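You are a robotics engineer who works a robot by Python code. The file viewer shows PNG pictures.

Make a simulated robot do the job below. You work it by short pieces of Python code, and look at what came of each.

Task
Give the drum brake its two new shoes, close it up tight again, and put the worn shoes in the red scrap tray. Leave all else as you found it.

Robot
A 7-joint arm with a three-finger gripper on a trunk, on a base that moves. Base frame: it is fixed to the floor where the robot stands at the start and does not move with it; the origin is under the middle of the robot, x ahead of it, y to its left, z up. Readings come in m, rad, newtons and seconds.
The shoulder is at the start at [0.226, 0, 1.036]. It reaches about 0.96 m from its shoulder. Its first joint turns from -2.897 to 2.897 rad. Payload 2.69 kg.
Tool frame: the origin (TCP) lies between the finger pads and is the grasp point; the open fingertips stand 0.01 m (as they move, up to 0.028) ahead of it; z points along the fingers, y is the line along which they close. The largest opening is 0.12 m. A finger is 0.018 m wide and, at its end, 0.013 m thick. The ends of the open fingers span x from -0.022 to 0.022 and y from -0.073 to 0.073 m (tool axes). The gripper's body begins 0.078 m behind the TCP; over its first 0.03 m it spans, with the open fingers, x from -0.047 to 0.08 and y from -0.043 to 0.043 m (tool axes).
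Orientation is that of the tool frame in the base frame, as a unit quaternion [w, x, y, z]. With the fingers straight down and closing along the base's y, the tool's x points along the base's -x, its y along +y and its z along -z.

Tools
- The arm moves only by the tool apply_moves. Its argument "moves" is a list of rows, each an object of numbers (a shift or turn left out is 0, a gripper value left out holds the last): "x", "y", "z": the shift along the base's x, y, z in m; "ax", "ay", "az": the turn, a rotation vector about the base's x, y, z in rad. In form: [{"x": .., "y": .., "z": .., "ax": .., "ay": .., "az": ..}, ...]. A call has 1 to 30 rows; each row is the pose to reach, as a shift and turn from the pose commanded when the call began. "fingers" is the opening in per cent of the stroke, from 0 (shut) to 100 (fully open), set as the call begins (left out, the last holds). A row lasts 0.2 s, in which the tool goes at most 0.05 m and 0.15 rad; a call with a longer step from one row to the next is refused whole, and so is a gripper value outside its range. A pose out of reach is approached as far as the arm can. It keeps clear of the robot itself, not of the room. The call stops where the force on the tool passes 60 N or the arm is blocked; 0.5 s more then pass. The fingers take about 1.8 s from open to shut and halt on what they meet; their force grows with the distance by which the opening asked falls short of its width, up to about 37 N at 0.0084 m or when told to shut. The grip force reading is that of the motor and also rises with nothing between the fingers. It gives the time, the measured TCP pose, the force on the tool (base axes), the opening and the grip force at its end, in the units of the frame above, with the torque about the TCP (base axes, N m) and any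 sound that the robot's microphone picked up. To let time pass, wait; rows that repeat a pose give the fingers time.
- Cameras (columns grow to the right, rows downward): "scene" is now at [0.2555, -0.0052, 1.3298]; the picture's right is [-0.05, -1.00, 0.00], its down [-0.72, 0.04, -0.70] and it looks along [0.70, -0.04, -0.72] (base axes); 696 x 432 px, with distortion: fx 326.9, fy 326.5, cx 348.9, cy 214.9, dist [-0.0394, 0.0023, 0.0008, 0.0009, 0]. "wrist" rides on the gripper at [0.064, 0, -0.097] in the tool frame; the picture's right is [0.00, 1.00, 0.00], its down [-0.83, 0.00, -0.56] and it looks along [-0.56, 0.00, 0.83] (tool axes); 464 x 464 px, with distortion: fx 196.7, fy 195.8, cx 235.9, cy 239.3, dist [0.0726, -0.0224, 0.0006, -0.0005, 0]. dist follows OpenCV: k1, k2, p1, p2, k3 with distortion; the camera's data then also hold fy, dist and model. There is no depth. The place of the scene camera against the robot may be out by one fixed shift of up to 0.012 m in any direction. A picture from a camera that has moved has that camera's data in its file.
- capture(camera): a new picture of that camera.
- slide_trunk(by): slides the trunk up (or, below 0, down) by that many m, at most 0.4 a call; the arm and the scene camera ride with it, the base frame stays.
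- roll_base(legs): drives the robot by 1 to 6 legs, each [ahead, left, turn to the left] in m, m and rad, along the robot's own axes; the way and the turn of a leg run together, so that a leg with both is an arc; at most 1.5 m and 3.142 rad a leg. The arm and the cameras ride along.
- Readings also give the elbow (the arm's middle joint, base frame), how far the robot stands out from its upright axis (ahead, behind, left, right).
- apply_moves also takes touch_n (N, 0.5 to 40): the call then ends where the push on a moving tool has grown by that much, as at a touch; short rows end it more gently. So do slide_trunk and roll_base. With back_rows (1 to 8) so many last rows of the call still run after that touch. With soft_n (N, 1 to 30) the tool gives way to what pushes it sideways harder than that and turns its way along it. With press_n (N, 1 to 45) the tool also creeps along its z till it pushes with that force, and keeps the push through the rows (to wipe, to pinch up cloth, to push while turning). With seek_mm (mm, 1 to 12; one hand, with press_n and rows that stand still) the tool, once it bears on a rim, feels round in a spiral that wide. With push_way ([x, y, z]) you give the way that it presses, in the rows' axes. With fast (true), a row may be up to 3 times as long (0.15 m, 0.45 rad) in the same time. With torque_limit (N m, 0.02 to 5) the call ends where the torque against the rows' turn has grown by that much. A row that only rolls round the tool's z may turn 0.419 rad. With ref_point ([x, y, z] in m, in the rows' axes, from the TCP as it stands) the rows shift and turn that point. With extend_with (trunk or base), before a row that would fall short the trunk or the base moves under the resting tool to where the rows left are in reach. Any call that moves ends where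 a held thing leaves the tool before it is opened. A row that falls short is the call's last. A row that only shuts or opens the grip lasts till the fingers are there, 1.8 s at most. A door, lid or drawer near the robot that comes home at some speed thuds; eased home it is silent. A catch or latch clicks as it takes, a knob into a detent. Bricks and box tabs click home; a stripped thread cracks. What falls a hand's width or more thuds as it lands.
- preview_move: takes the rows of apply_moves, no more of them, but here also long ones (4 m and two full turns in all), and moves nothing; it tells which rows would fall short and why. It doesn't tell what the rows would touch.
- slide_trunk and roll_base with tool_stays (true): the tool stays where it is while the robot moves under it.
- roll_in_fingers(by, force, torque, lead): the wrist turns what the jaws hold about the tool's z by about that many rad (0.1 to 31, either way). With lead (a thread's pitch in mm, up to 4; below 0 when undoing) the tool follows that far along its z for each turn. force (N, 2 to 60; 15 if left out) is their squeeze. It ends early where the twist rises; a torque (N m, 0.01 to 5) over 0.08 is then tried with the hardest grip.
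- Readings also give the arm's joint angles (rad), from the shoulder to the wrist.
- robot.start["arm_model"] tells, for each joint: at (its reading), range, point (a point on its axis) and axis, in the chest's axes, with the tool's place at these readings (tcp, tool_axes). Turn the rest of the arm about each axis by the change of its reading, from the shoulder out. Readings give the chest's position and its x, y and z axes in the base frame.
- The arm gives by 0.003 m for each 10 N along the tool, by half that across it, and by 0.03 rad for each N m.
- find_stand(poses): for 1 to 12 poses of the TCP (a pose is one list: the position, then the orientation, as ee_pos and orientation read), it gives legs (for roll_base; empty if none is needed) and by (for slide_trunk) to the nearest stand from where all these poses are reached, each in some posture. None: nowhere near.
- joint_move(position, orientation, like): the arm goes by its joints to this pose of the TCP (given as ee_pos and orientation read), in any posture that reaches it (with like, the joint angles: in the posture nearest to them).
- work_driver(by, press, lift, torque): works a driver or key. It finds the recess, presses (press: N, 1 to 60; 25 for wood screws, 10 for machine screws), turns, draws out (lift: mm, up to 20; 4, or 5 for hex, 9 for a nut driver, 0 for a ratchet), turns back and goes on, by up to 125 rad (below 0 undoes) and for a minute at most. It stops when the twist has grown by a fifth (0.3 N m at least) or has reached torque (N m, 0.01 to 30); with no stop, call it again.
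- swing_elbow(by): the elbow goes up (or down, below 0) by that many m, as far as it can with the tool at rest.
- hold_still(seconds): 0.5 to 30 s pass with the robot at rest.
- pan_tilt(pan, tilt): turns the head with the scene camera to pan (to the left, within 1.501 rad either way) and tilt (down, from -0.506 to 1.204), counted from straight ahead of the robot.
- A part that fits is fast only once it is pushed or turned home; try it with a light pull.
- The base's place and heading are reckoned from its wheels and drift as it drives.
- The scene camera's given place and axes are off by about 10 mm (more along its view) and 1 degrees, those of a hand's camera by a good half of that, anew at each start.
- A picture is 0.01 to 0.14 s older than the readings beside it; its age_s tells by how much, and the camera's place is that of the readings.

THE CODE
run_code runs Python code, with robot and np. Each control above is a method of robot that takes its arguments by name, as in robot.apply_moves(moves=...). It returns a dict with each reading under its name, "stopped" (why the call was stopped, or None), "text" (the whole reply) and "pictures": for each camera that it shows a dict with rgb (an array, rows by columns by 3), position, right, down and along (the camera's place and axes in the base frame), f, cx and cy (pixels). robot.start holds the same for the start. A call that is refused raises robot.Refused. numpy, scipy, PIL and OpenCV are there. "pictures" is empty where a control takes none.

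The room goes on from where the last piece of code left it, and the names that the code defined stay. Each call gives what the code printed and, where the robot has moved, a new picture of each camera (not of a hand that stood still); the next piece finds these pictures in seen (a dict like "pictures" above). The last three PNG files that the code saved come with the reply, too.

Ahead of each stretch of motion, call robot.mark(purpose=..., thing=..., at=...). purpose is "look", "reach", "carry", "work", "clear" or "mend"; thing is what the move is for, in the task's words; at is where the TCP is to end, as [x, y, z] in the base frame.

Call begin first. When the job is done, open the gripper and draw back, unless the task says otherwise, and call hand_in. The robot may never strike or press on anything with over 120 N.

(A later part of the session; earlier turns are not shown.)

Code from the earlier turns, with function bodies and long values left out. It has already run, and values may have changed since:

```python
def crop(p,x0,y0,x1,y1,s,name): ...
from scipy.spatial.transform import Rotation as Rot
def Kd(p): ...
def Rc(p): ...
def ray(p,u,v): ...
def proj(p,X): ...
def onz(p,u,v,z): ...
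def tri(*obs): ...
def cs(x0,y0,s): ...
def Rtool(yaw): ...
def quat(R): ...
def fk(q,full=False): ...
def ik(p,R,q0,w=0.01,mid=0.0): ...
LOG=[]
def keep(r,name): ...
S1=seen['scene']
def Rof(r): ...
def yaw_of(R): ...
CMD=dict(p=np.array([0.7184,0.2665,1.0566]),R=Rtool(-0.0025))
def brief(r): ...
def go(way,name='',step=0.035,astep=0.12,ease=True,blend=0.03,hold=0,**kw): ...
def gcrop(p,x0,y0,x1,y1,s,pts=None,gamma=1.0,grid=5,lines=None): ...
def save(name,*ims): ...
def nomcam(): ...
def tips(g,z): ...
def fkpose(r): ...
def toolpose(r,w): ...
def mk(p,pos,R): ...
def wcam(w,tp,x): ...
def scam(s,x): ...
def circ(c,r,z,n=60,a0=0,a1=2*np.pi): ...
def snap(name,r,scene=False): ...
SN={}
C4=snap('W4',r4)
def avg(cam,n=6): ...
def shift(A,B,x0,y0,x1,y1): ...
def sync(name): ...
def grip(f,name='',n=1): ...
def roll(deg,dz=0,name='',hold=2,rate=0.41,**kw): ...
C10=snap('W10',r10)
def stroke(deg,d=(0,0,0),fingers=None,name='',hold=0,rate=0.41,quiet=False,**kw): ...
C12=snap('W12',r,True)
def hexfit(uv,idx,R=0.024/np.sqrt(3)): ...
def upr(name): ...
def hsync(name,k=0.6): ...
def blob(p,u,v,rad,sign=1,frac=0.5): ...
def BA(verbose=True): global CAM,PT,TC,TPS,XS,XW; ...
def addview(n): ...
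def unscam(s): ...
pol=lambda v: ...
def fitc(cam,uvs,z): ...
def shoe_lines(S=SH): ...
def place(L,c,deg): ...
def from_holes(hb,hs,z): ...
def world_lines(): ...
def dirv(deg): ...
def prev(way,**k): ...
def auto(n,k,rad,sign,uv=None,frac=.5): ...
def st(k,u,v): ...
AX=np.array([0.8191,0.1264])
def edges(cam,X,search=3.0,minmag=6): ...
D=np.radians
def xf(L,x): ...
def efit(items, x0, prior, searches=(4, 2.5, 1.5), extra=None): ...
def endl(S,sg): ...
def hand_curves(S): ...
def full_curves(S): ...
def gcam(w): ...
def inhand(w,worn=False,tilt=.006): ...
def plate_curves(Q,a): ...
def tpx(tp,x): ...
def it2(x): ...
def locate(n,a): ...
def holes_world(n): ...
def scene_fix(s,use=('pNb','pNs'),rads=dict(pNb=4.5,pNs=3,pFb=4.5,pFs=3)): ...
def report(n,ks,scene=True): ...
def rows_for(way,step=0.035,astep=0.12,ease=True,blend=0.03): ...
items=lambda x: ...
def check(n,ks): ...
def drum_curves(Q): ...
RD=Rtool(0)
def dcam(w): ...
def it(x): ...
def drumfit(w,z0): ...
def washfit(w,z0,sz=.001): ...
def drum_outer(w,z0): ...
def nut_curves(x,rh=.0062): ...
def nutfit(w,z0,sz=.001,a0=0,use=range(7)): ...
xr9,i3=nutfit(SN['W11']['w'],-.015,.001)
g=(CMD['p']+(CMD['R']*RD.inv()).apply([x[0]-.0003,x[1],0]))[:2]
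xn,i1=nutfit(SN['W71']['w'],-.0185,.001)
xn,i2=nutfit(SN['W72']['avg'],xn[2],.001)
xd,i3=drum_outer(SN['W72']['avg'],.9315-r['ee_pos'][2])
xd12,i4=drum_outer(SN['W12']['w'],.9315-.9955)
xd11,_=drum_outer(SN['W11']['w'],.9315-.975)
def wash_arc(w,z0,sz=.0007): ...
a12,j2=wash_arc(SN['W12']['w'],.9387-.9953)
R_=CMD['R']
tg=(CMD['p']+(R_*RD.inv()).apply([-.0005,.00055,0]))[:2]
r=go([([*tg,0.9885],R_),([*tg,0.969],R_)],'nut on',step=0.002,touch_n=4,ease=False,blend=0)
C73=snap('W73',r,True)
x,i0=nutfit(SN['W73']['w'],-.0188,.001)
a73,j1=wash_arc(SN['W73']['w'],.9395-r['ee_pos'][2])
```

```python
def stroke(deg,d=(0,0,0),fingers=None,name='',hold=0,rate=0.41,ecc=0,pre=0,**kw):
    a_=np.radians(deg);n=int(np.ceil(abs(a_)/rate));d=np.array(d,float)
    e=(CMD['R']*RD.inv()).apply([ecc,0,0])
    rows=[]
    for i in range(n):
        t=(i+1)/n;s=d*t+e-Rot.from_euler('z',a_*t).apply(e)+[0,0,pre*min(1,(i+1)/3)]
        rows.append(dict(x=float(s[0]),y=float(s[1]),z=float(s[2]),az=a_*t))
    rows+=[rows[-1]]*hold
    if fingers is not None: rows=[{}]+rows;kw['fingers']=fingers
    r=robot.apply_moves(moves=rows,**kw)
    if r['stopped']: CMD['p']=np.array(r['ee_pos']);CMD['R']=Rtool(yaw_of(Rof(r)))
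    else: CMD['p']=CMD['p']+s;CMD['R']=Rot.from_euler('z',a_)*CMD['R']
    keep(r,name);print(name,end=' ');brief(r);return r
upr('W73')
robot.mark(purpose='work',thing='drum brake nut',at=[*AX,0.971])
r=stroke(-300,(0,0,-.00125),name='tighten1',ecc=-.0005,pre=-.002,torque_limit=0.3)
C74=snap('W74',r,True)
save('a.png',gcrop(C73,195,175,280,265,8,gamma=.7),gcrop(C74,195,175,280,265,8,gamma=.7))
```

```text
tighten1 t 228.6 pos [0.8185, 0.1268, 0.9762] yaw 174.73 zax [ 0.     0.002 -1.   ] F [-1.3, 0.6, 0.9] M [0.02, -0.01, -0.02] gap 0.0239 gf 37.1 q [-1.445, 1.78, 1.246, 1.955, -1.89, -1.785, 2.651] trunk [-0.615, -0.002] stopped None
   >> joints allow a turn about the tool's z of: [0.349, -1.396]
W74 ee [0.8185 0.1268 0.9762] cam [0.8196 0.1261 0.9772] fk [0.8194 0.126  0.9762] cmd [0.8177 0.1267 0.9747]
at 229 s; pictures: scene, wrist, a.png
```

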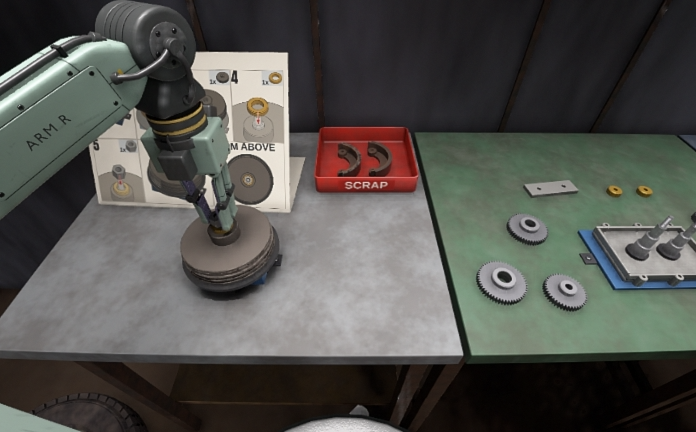

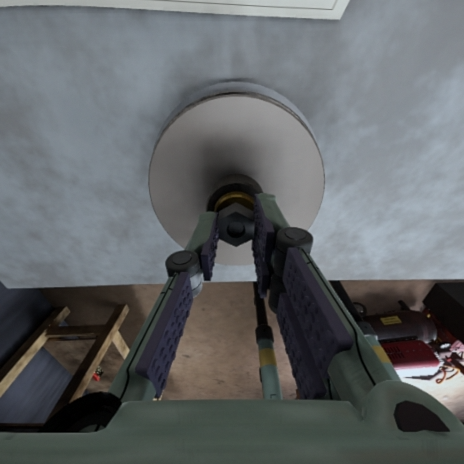

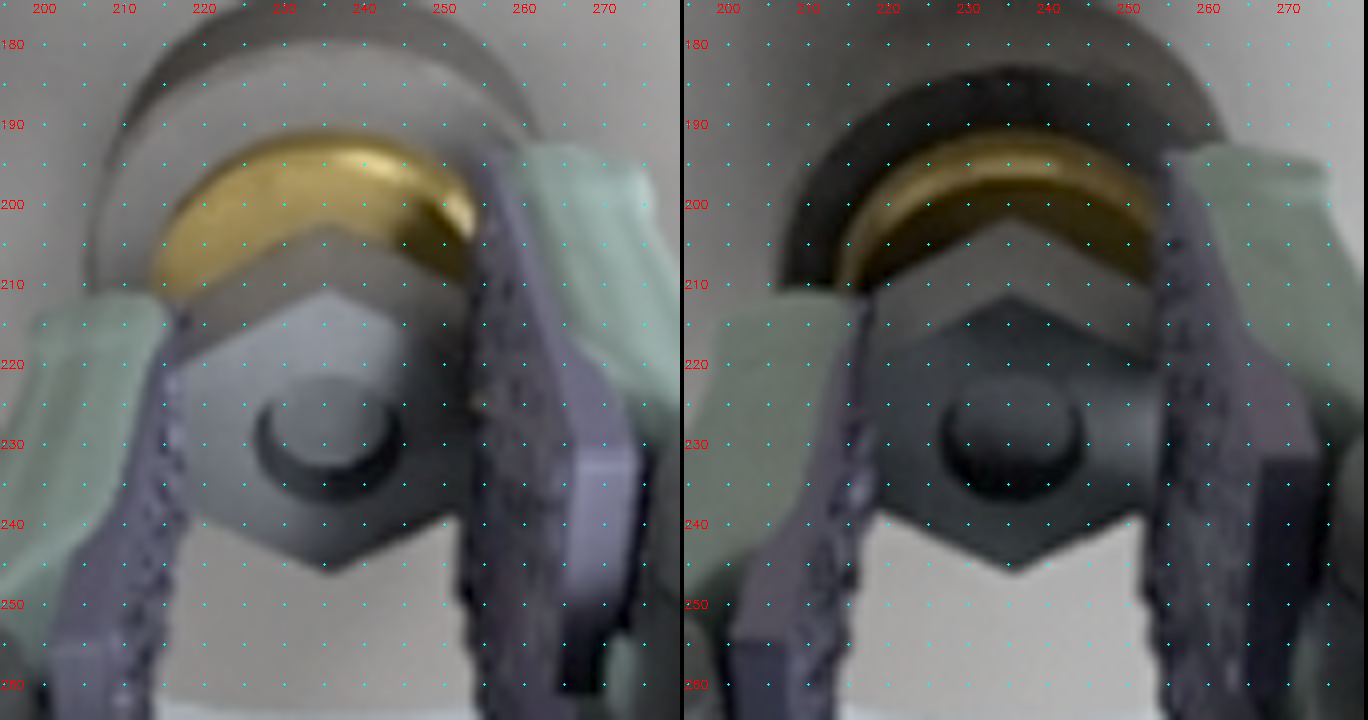

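```python
e=(CMD['R']*RD.inv()).apply([-.0005,0,0])+[-.0002,.0001,0]
r=stroke(300,e,28,'back');C75=snap('W75',r,True);x,i0=nutfit(SN['W75']['w'],-.0188,.002)
assert not r['stopped'] and np.hypot(x[0],x[1])<.0015 and abs(x[3])<.1
r=stroke(-300,(0,0,-.00125),10,'tighten2',pre=-.0005,torque_limit=0.3)
C76=snap('W76',r,True)
save('a.png',gcrop(C75,195,175,280,265,8,gamma=.7),gcrop(C76,195,175,280,265,8,gamma=.7))
```

```text
back t 232.1 pos [0.8186, 0.1269, 0.9762] yaw 115.07 zax [-0.002  0.001 -1.   ] F [0.5, 0.8, -0.3] M [0.03, 0.01, -0.01] gap 0.0332 gf 0.1 q [-1.487, 1.927, 1.337, 1.951, -1.988, -1.646, -2.532] trunk [-0.615, -0.002] stopped None
   >> joints allow a turn about the tool's z of: [5.585, -0.349]
W75 ee [0.8186 0.1269 0.9762] cam [0.8185 0.1264 0.9755] fk [0.8195 0.1262 0.9766] cmd [0.818  0.1267 0.9747]
edges 55 median px 0.0994433924604912
nut in hand [ -0.1808   0.3849 -19.1586] 1.071630626856051
tighten2 t 235.7 pos [0.8183, 0.1254, 0.9758] yaw 175.07 zax [-0.002 -0.002 -1.   ] F [-0.4, -3.6, 0.0] M [-0.04, 0.02, -0.01] gap 0.0239 gf 37.6 q [-1.45, 1.792, 1.257, 1.953, -1.902, -1.77, 2.655] trunk [-0.615, -0.002] stopped None
   >> joints allow a turn about the tool's z of: [0.349, -1.222]
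W76 ee [0.8183 0.1254 0.9758] cam [0.8185 0.1255 0.9748] fk [0.8194 0.1257 0.9752] cmd [0.818  0.1267 0.973 ]
at 236 s; pictures: scene, wrist, a.png
```

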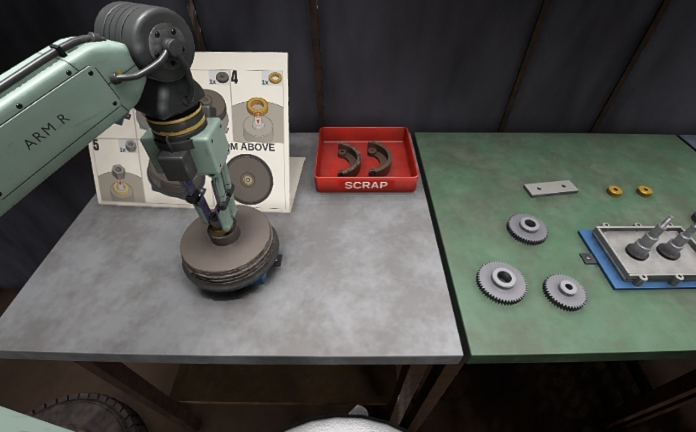

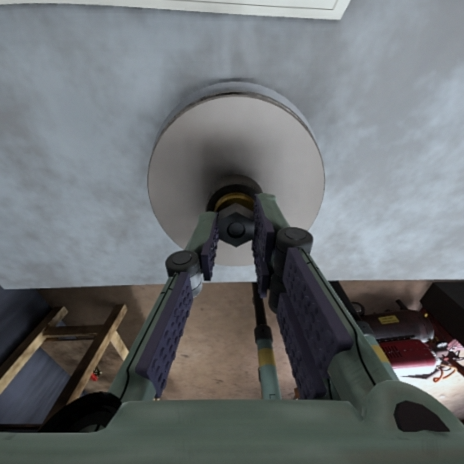

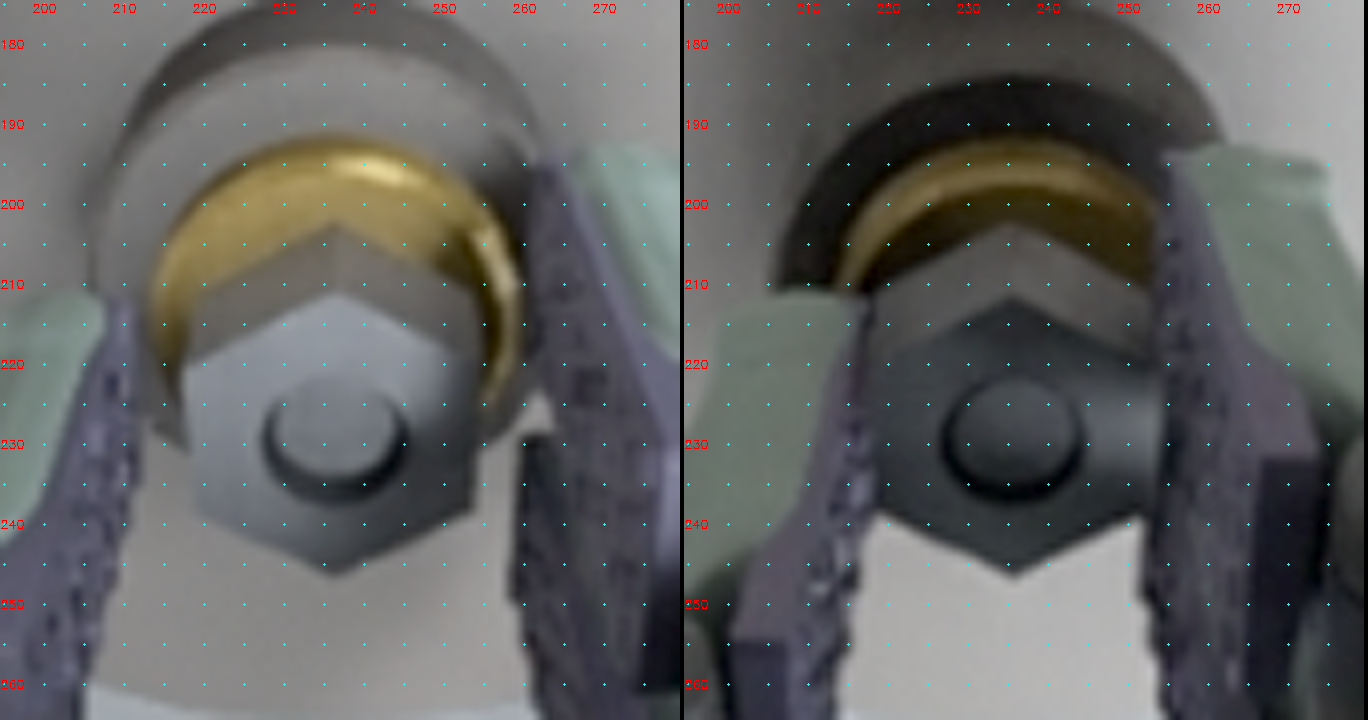

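```python
ims=[]
for k in range(3):
    r=stroke(300,(0,-.0003,-.001) if k==0 else (0,0,0),28,'back');n='W77%d'%k;cc=snap(n,r,True);x,i0=nutfit(SN[n]['w'],-.018,.002);ims.append(gcrop(cc,205,185,270,255,7,gamma=.7))
    assert not r['stopped'] and np.hypot(x[0],x[1])<.0015 and abs(x[3])<.1 and -.021<x[2]<-.016
    r=stroke(-300,(0,0,-.00125),10,'tighten',rate=.3 if k==0 else .2,torque_limit=0.2)
    if r['stopped']: break
C78=snap('W78',r,True)
save('a.png',*ims);save('b.png',gcrop(C4,195,175,280,265,8,gamma=.6),gcrop(C78,195,175,280,265,8,gamma=.6))
```

```text
back t 239.2 pos [0.8188, 0.1265, 0.9749] yaw 115.16 zax [-0.003  0.002 -1.   ] F [-0.8, 0.0, 0.4] M [0.0, 0.0, 0.01] gap 0.0329 gf 0.1 q [-1.485, 1.932, 1.346, 1.955, -1.99, -1.635, -2.538] trunk [-0.615, -0.002] stopped None
   >> joints allow a turn about the tool's z of: [5.585, -0.175]
W770 ee [0.8188 0.1265 0.9749] cam [0.8208 0.1247 0.9727] fk [0.8199 0.1243 0.9739] cmd [0.818  0.1264 0.972 ]
edges 56 median px 0.09339450329363985
nut in hand [  1.3805  -0.4174 -17.864 ] 0.9126212817628813
tighten t 244.1 pos [0.8195, 0.1267, 0.9728] yaw 175.19 zax [ 0.004 -0.    -1.   ] F [2.7, 1.2, -0.1] M [-0.04, 0.05, 0.05] gap 0.0239 gf 37.0 q [-1.454, 1.801, 1.269, 1.957, -1.902, -1.752, 2.655] trunk [-0.615, -0.002] stopped None
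   >> joints allow a turn about the tool's z of: [0.349, -1.222]
back t 247.7 pos [0.8194, 0.1271, 0.9737] yaw 115.16 zax [-0.001  0.003 -1.   ] F [-0.4, 0.0, -0.8] M [0.02, 0.04, -0.02] gap 0.0331 gf 0.0 q [-1.492, 1.944, 1.356, 1.957, -1.997, -1.62, -2.527] trunk [-0.615, -0.002] stopped None
   >> joints allow a turn about the tool's z of: [5.585, -0.175]
W771 ee [0.8194 0.1271 0.9737] cam [0.8197 0.1258 0.9729] fk [0.8194 0.1256 0.9726] cmd [0.818  0.1264 0.9707]
edges 48 median px 0.07654228228533644
nut in hand [  0.393    0.1181 -18.2331] 0.5500734669865861
tighten t 254.3 pos [0.818, 0.1263, 0.9715] yaw 175.07 zax [ 0. -0. -1.] F [-0.7, 1.4, -0.2] M [0.01, 0.05, 0.02] gap 0.0242 gf 37.1 q [-1.445, 1.772, 1.251, 1.957, -1.885, -1.784, 2.648] trunk [-0.615, -0.002] stopped None
   >> joints allow a turn about the tool's z of: [0.349, -1.571]
back t 258.0 pos [0.8183, 0.1261, 0.9714] yaw 115.32 zax [-0.002  0.001 -1.   ] F [-0.7, 0.9, -0.1] M [-0.03, -0.01, 0.04] gap 0.0332 gf 0.0 q [-1.494, 1.946, 1.361, 1.958, -1.997, -1.613, -2.527] trunk [-0.615, -0.002] stopped None
   >> joints allow a turn about the tool's z of: [5.585, -0.175]
W772 ee [0.8183 0.1261 0.9714] cam [0.8197 0.1257 0.9714] fk [0.8185 0.126  0.971 ] cmd [0.818  0.1264 0.9695]
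edges 53 median px 0.13810955860415353
nut in hand [  0.7641   0.0439 -18.5315] -0.012279619171084388
tighten t 264.1 pos [0.8187, 0.1271, 0.9708] yaw -132.82 zax [ 0.002  0.001 -1.   ] F [0.5, -0.2, 0.8] M [-0.08, -0.06, -0.16] gap 0.0241 gf 37.1 q [-1.461, 1.815, 1.283, 1.958, -1.909, -1.735, 1.754] trunk [-0.615, -0.002] stopped stopped in row 25: the torque grew by the amount asked; the commanded pose is now the measured one
   >> joints allow a turn about the tool's z of: [1.222, -1.047]
   >> stopped in row 25: the torque grew by the amount asked; the commanded pose is now the measured one
W78 ee [0.8187 0.1271 0.9708] cam [0.82   0.127  0.9708] fk [0.8189 0.127  0.9701] cmd [0.8187 0.1271 0.9708]
at 264 s; pictures: scene, wrist, a.png, b.png
```

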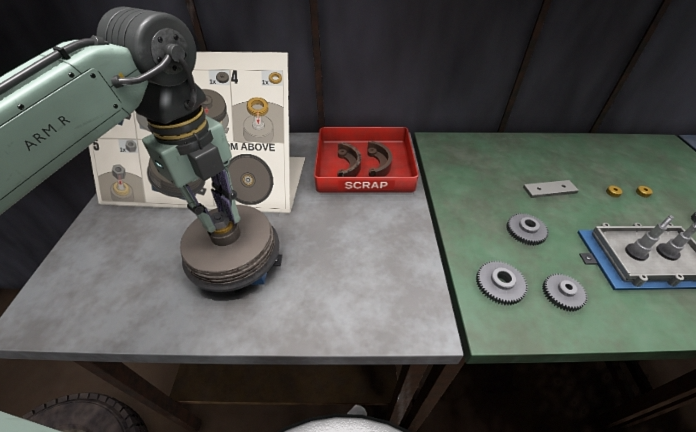

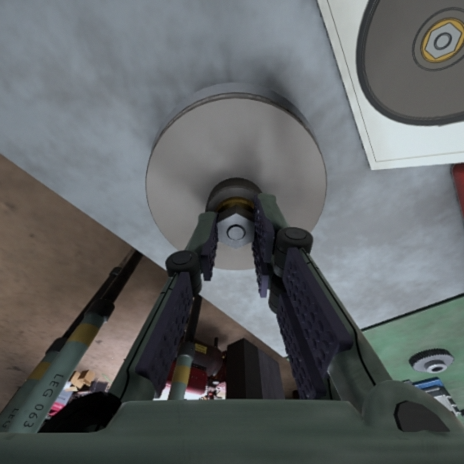

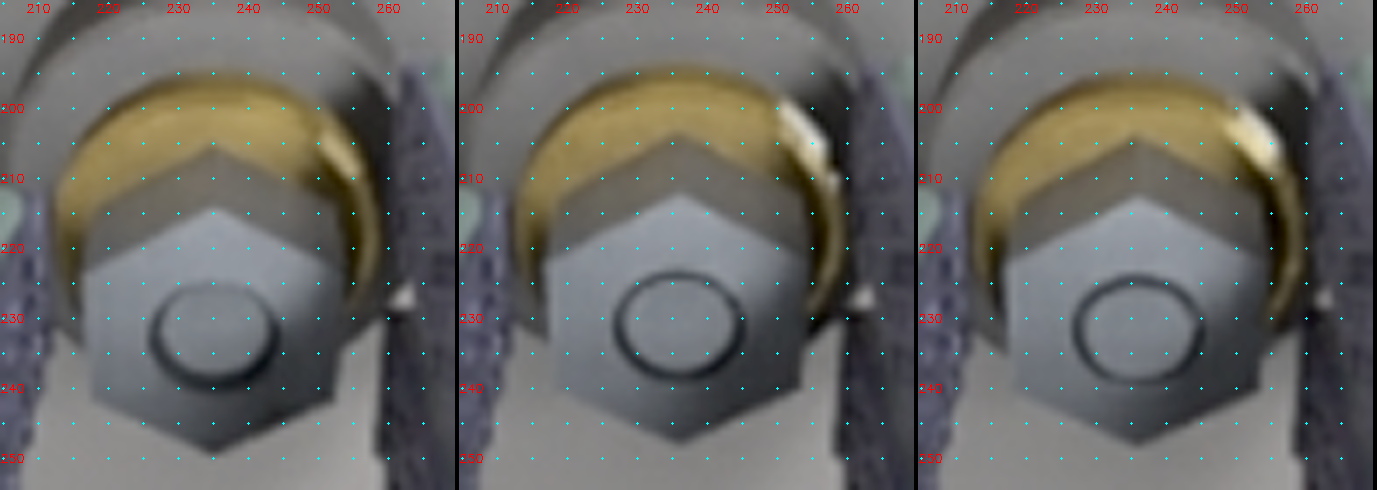

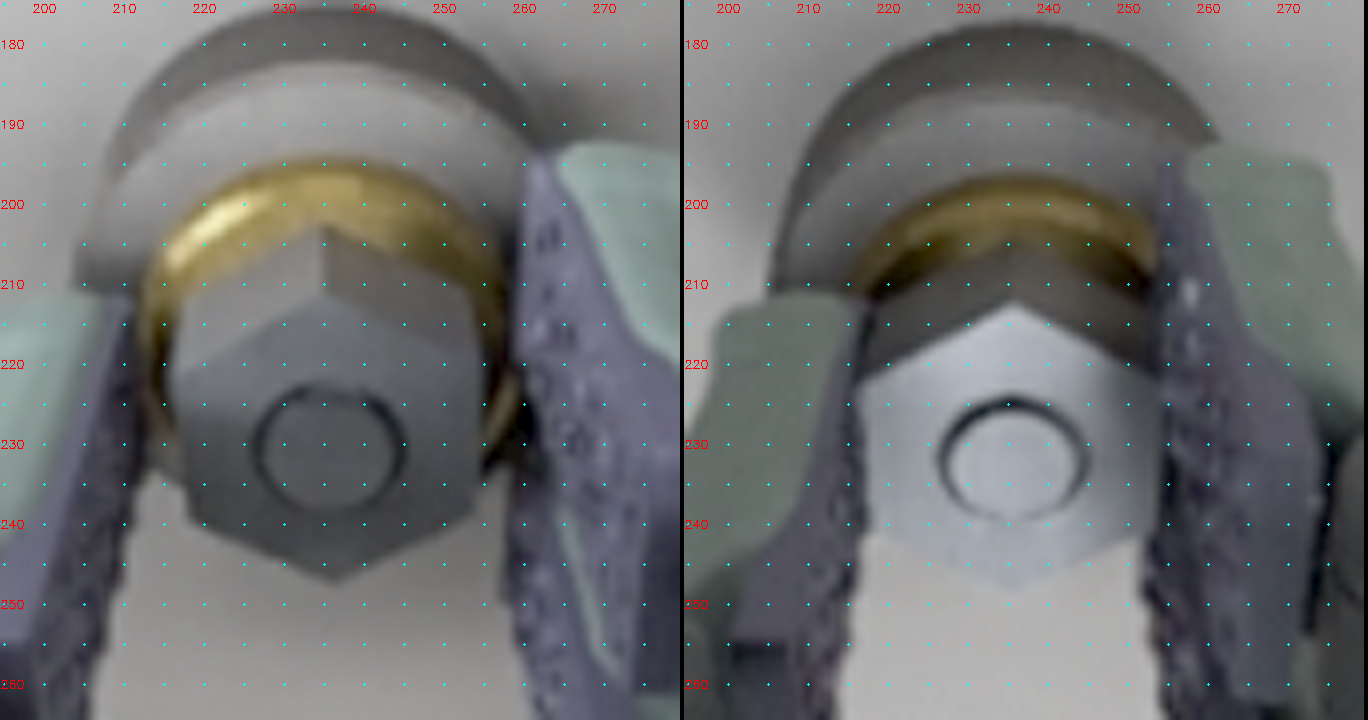

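```python
r=stroke(-30,name='final',rate=.025,torque_limit=0.7)
C79=snap('W79',r,True);x,i0=nutfit(SN['W79']['w'],-.0185,.002)
save('b.png',gcrop(C78,195,175,280,265,8,gamma=.6),gcrop(C79,195,175,280,265,8,gamma=.6))
```

```text
final t 269.4 pos [0.819, 0.1272, 0.9709] yaw -146.03 zax [ 0.  0. -1.] F [-0.7, 1.2, -0.6] M [0.02, -0.08, -0.03] gap 0.0241 gf 36.4 q [-1.449, 1.784, 1.264, 1.958, -1.888, -1.766, 1.972] trunk [-0.616, -0.002] stopped stopped in row 11: the torque grew by the amount asked; the commanded pose is now the measured one
   >> joints allow a turn about the tool's z of: [1.047, -1.396]
   >> stopped in row 11: the torque grew by the amount asked; the commanded pose is now the measured one
W79 ee [0.819  0.1272 0.9709] cam [0.8195 0.126  0.9703] fk [0.8193 0.1266 0.9701] cmd [0.819  0.1272 0.9709]
edges 53 median px 0.20288529343652592
nut in hand [  1.52    -0.2401 -18.9242] 1.111878542192817
at 269 s; pictures: scene, wrist, b.png
```

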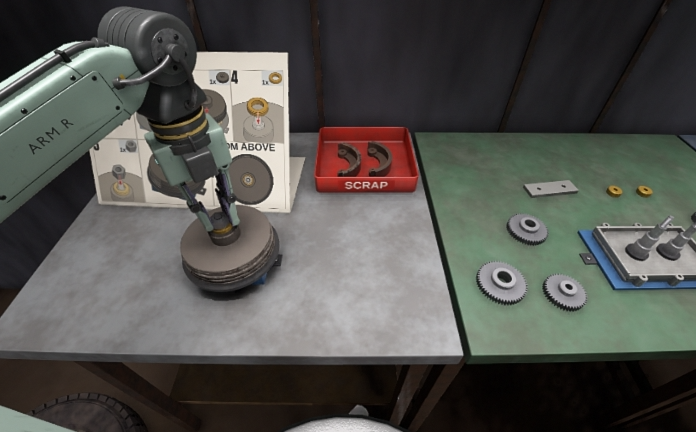

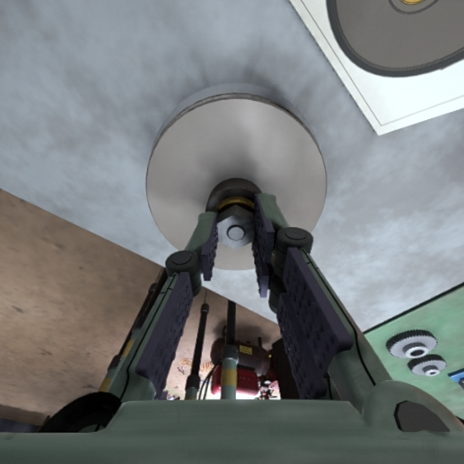

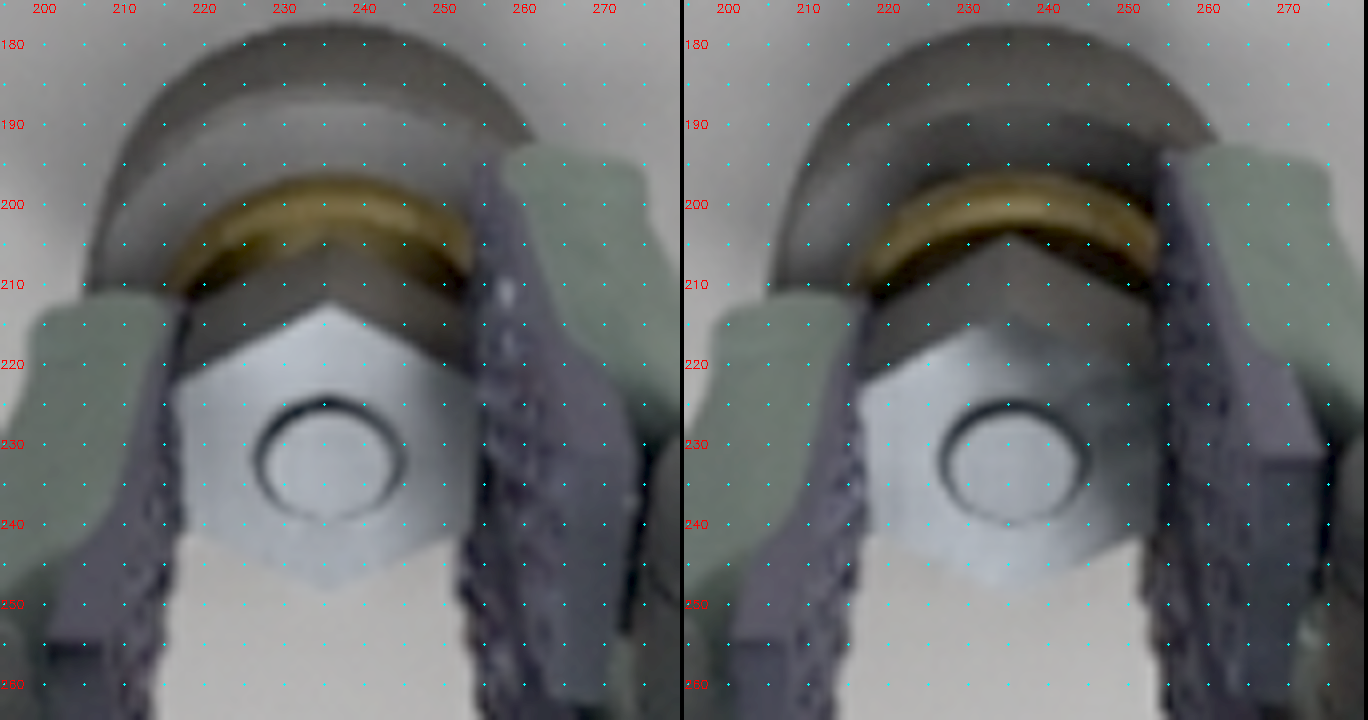

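```python
r=stroke(-12,name='final2',rate=.015,torque_limit=0.9)
C80=snap('W80',r,True);x,i0=nutfit(SN['W80']['w'],-.0185,.002)
save('b.png',gcrop(C79,195,175,280,265,8,gamma=.6),gcrop(C80,195,175,280,265,8,gamma=.6))
```

```text
final2 t 273.3 pos [0.8205, 0.1284, 0.9709] yaw -156.93 zax [ 0.002  0.002 -1.   ] F [2.6, 1.3, -5.7] M [0.0, -0.04, 0.64] gap 0.0259 gf 37.0 q [-1.457, 1.812, 1.279, 1.958, -1.906, -1.74, 2.173] trunk [-0.616, -0.002] stopped None
   >> joints allow a turn about the tool's z of: [0.873, -1.047]
W80 ee [0.8205 0.1284 0.9709] cam [0.8218 0.1266 0.9703] fk [0.8198 0.1263 0.9706] cmd [0.819  0.1272 0.9709]
edges 54 median px 0.21112133666722327
nut in hand [  1.0589  -0.1179 -17.8518] 11.44112856681449
at 273 s; pictures: scene, wrist, b.png
```

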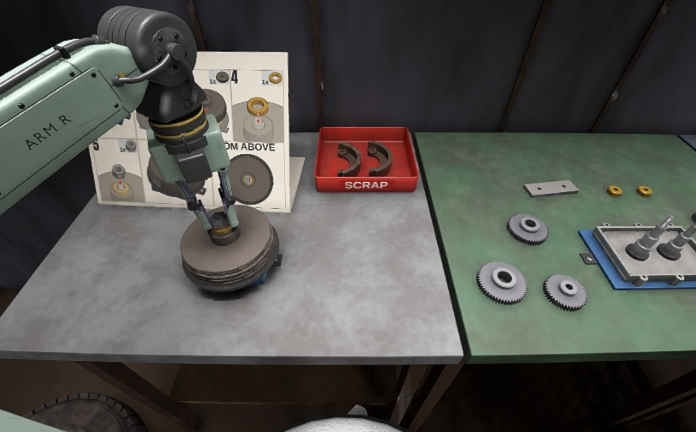

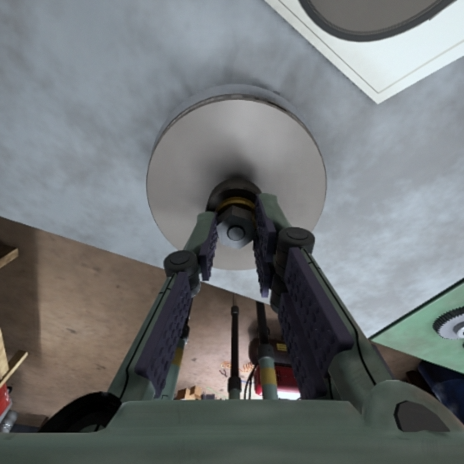

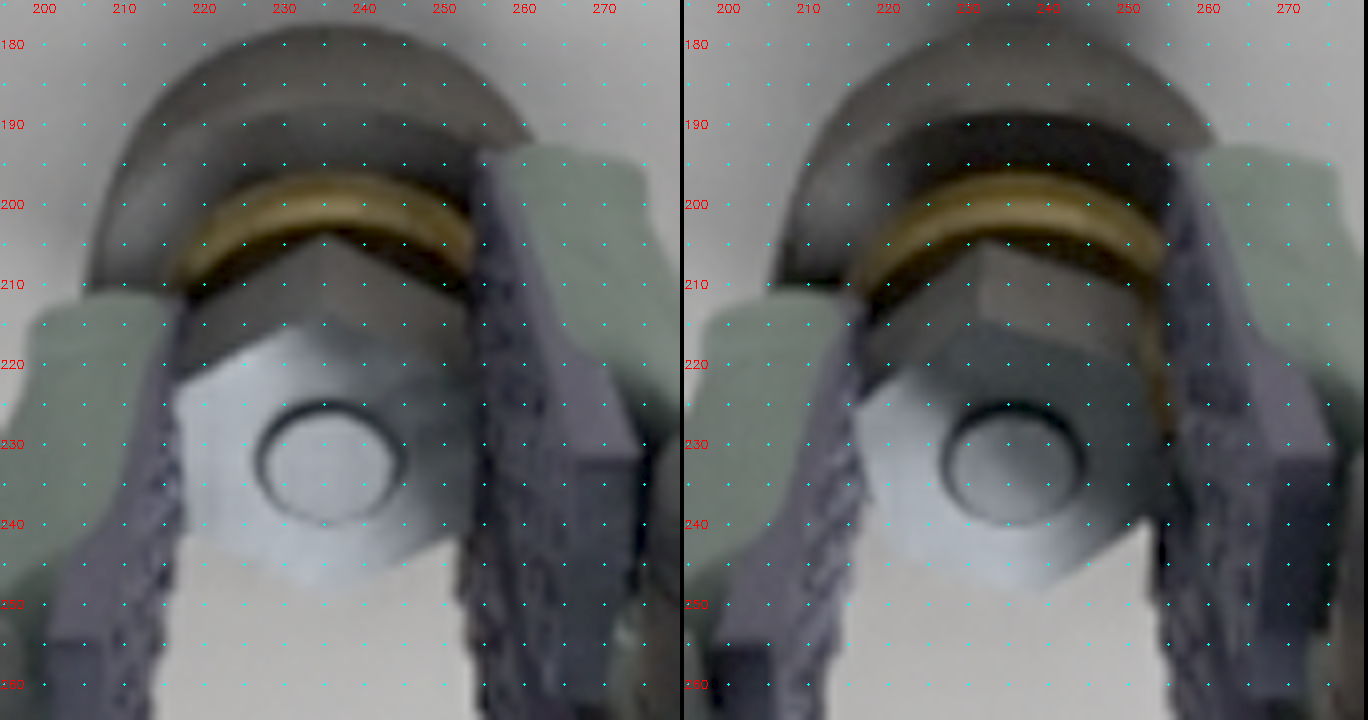

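```python
robot.mark(purpose='clear',thing='drum brake nut',at=[0.74,0.25,1.05])
r=grip(36,'release nut')
y0=np.degrees(yaw_of(CMD['R']))
r=go([([*CMD['p'][:2],1.03],y0),([0.74,0.25,1.05],y0+45)],'retreat',fingers=70,blend=0.025)
C81=snap('W81',r,True);S81=avg('scene')
save('a.png',gcrop(S1,170,190,300,300,5,grid=0),gcrop(S81,170,190,300,300,5,grid=0))
save('b.png',gcrop(S1,200,203,245,250,14,gamma=.8),gcrop(S81,200,203,245,250,14,gamma=.8))
save('c.png',gcrop(S1,280,110,430,220,4,grid=10),gcrop(S81,280,110,430,220,4,grid=10))
print([ (n,l) for n,q in LOG for l in q['text'].split('\n') if any(w in l.lower() for w in ('sound','heard','thud','crack','click'))])
```

```text
t 275.1 pos [0.8206, 0.1275, 0.9761] yaw -157.85 zax [ 0.  0. -1.] F [0.0, 0.7, -0.1] M [-0.02, -0.03, 0.02] gap 0.0425 gf 0.2 q [-1.454, 1.813, 1.269, 1.951, -1.911, -1.751, 2.19] trunk [-0.616, -0.002] stopped None
   >> mean force: [0.14, 0.18, 0.0]
   >> joints allow a turn about the tool's z of: [0.873, -1.222]
t 277.8 pos [0.7414, 0.2499, 1.053] yaw -113.00 zax [-0.002  0.006 -1.   ] F [0.5, -0.5, 0.4] M [-0.03, -0.01, 0.03] gap 0.0838 gf 0.1 q [-1.765, 1.929, 1.178, 1.812, -2.023, -1.841, 1.792] trunk [-0.616, -0.002] stopped None
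   >> joints allow a turn about the tool's z of: [1.222, -0.175]
   meas-cmd [ 1.4 -0.1  3. ]
W81 ee [0.7414 0.2499 1.053 ] cam [0.7424 0.2491 1.0525] fk [0.7414 0.2488 1.0518] cmd [0.74 0.25 1.05]
[]
at 278 s; pictures: scene, wrist, a.png, b.png, c.png
```

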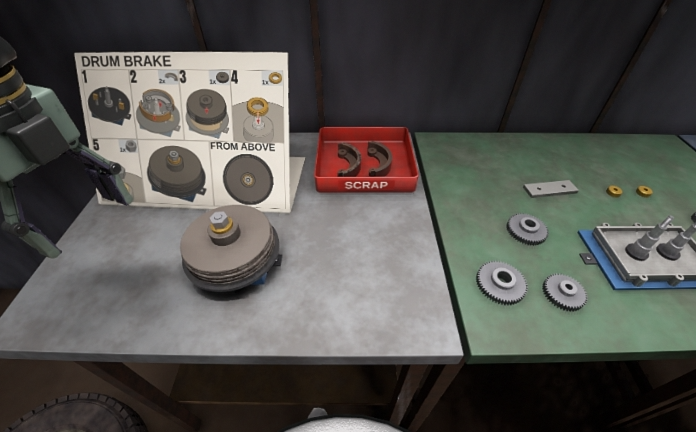

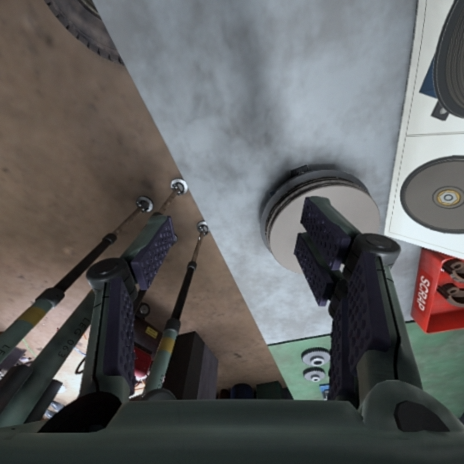

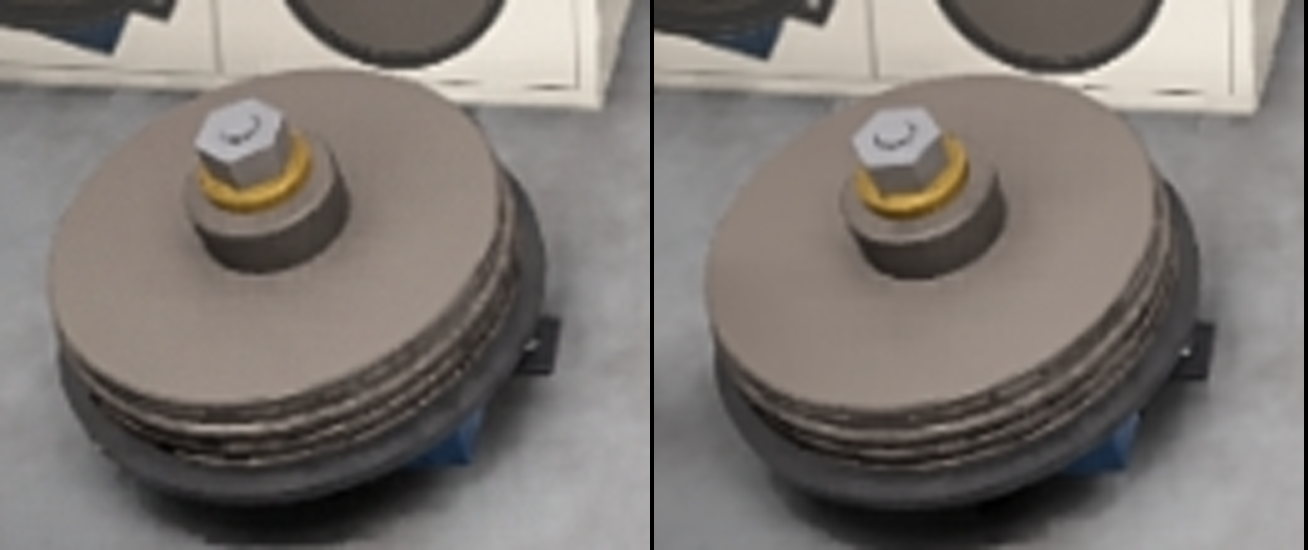

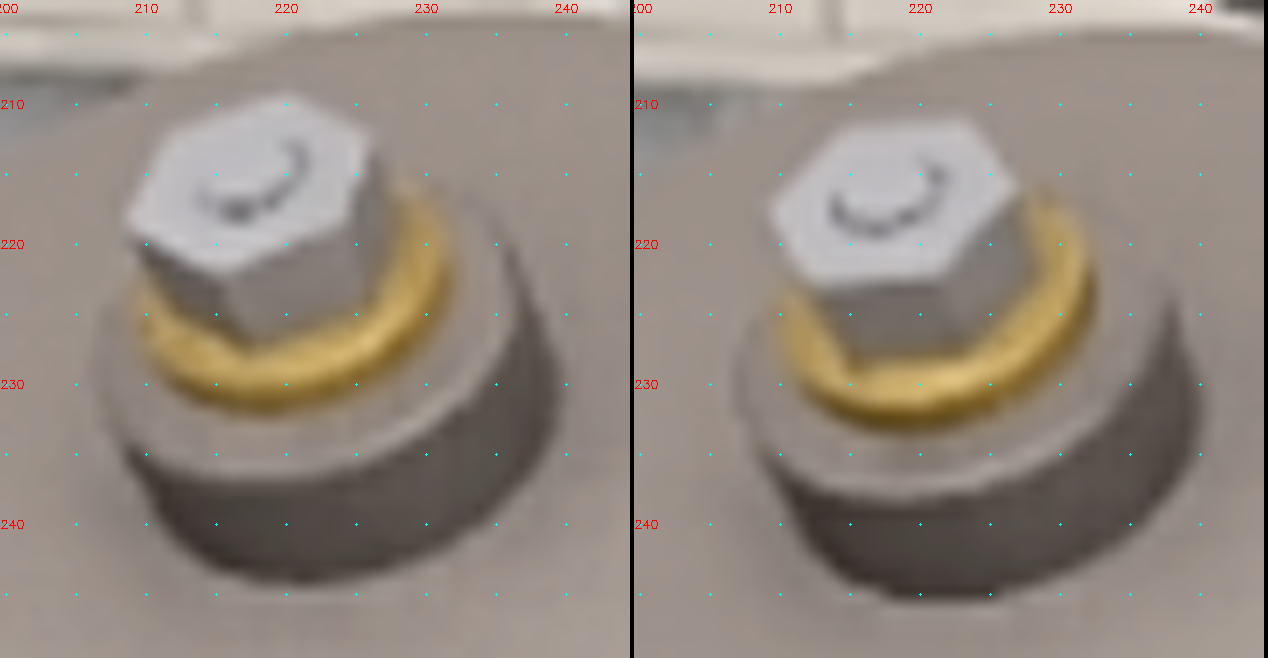

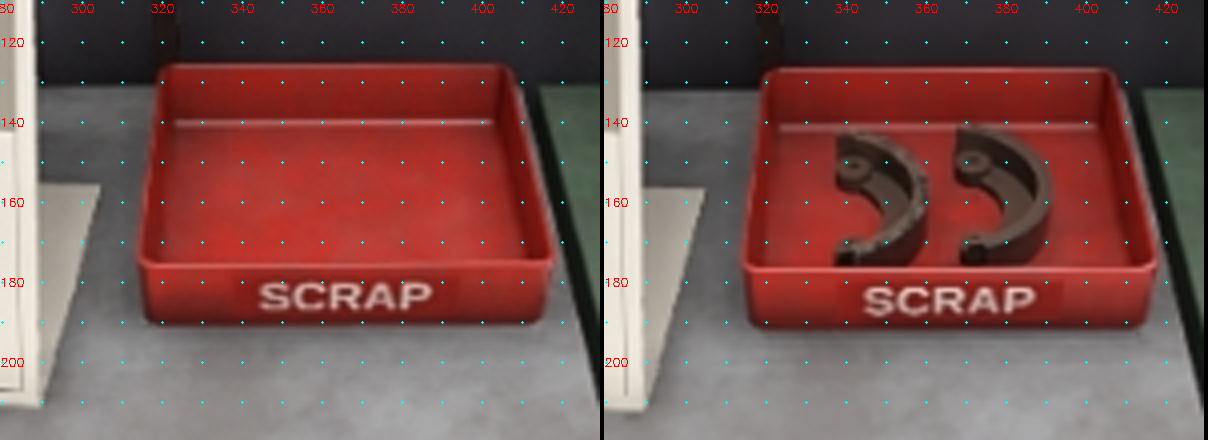

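Request:
hand_in()

```text
Handed in.
```

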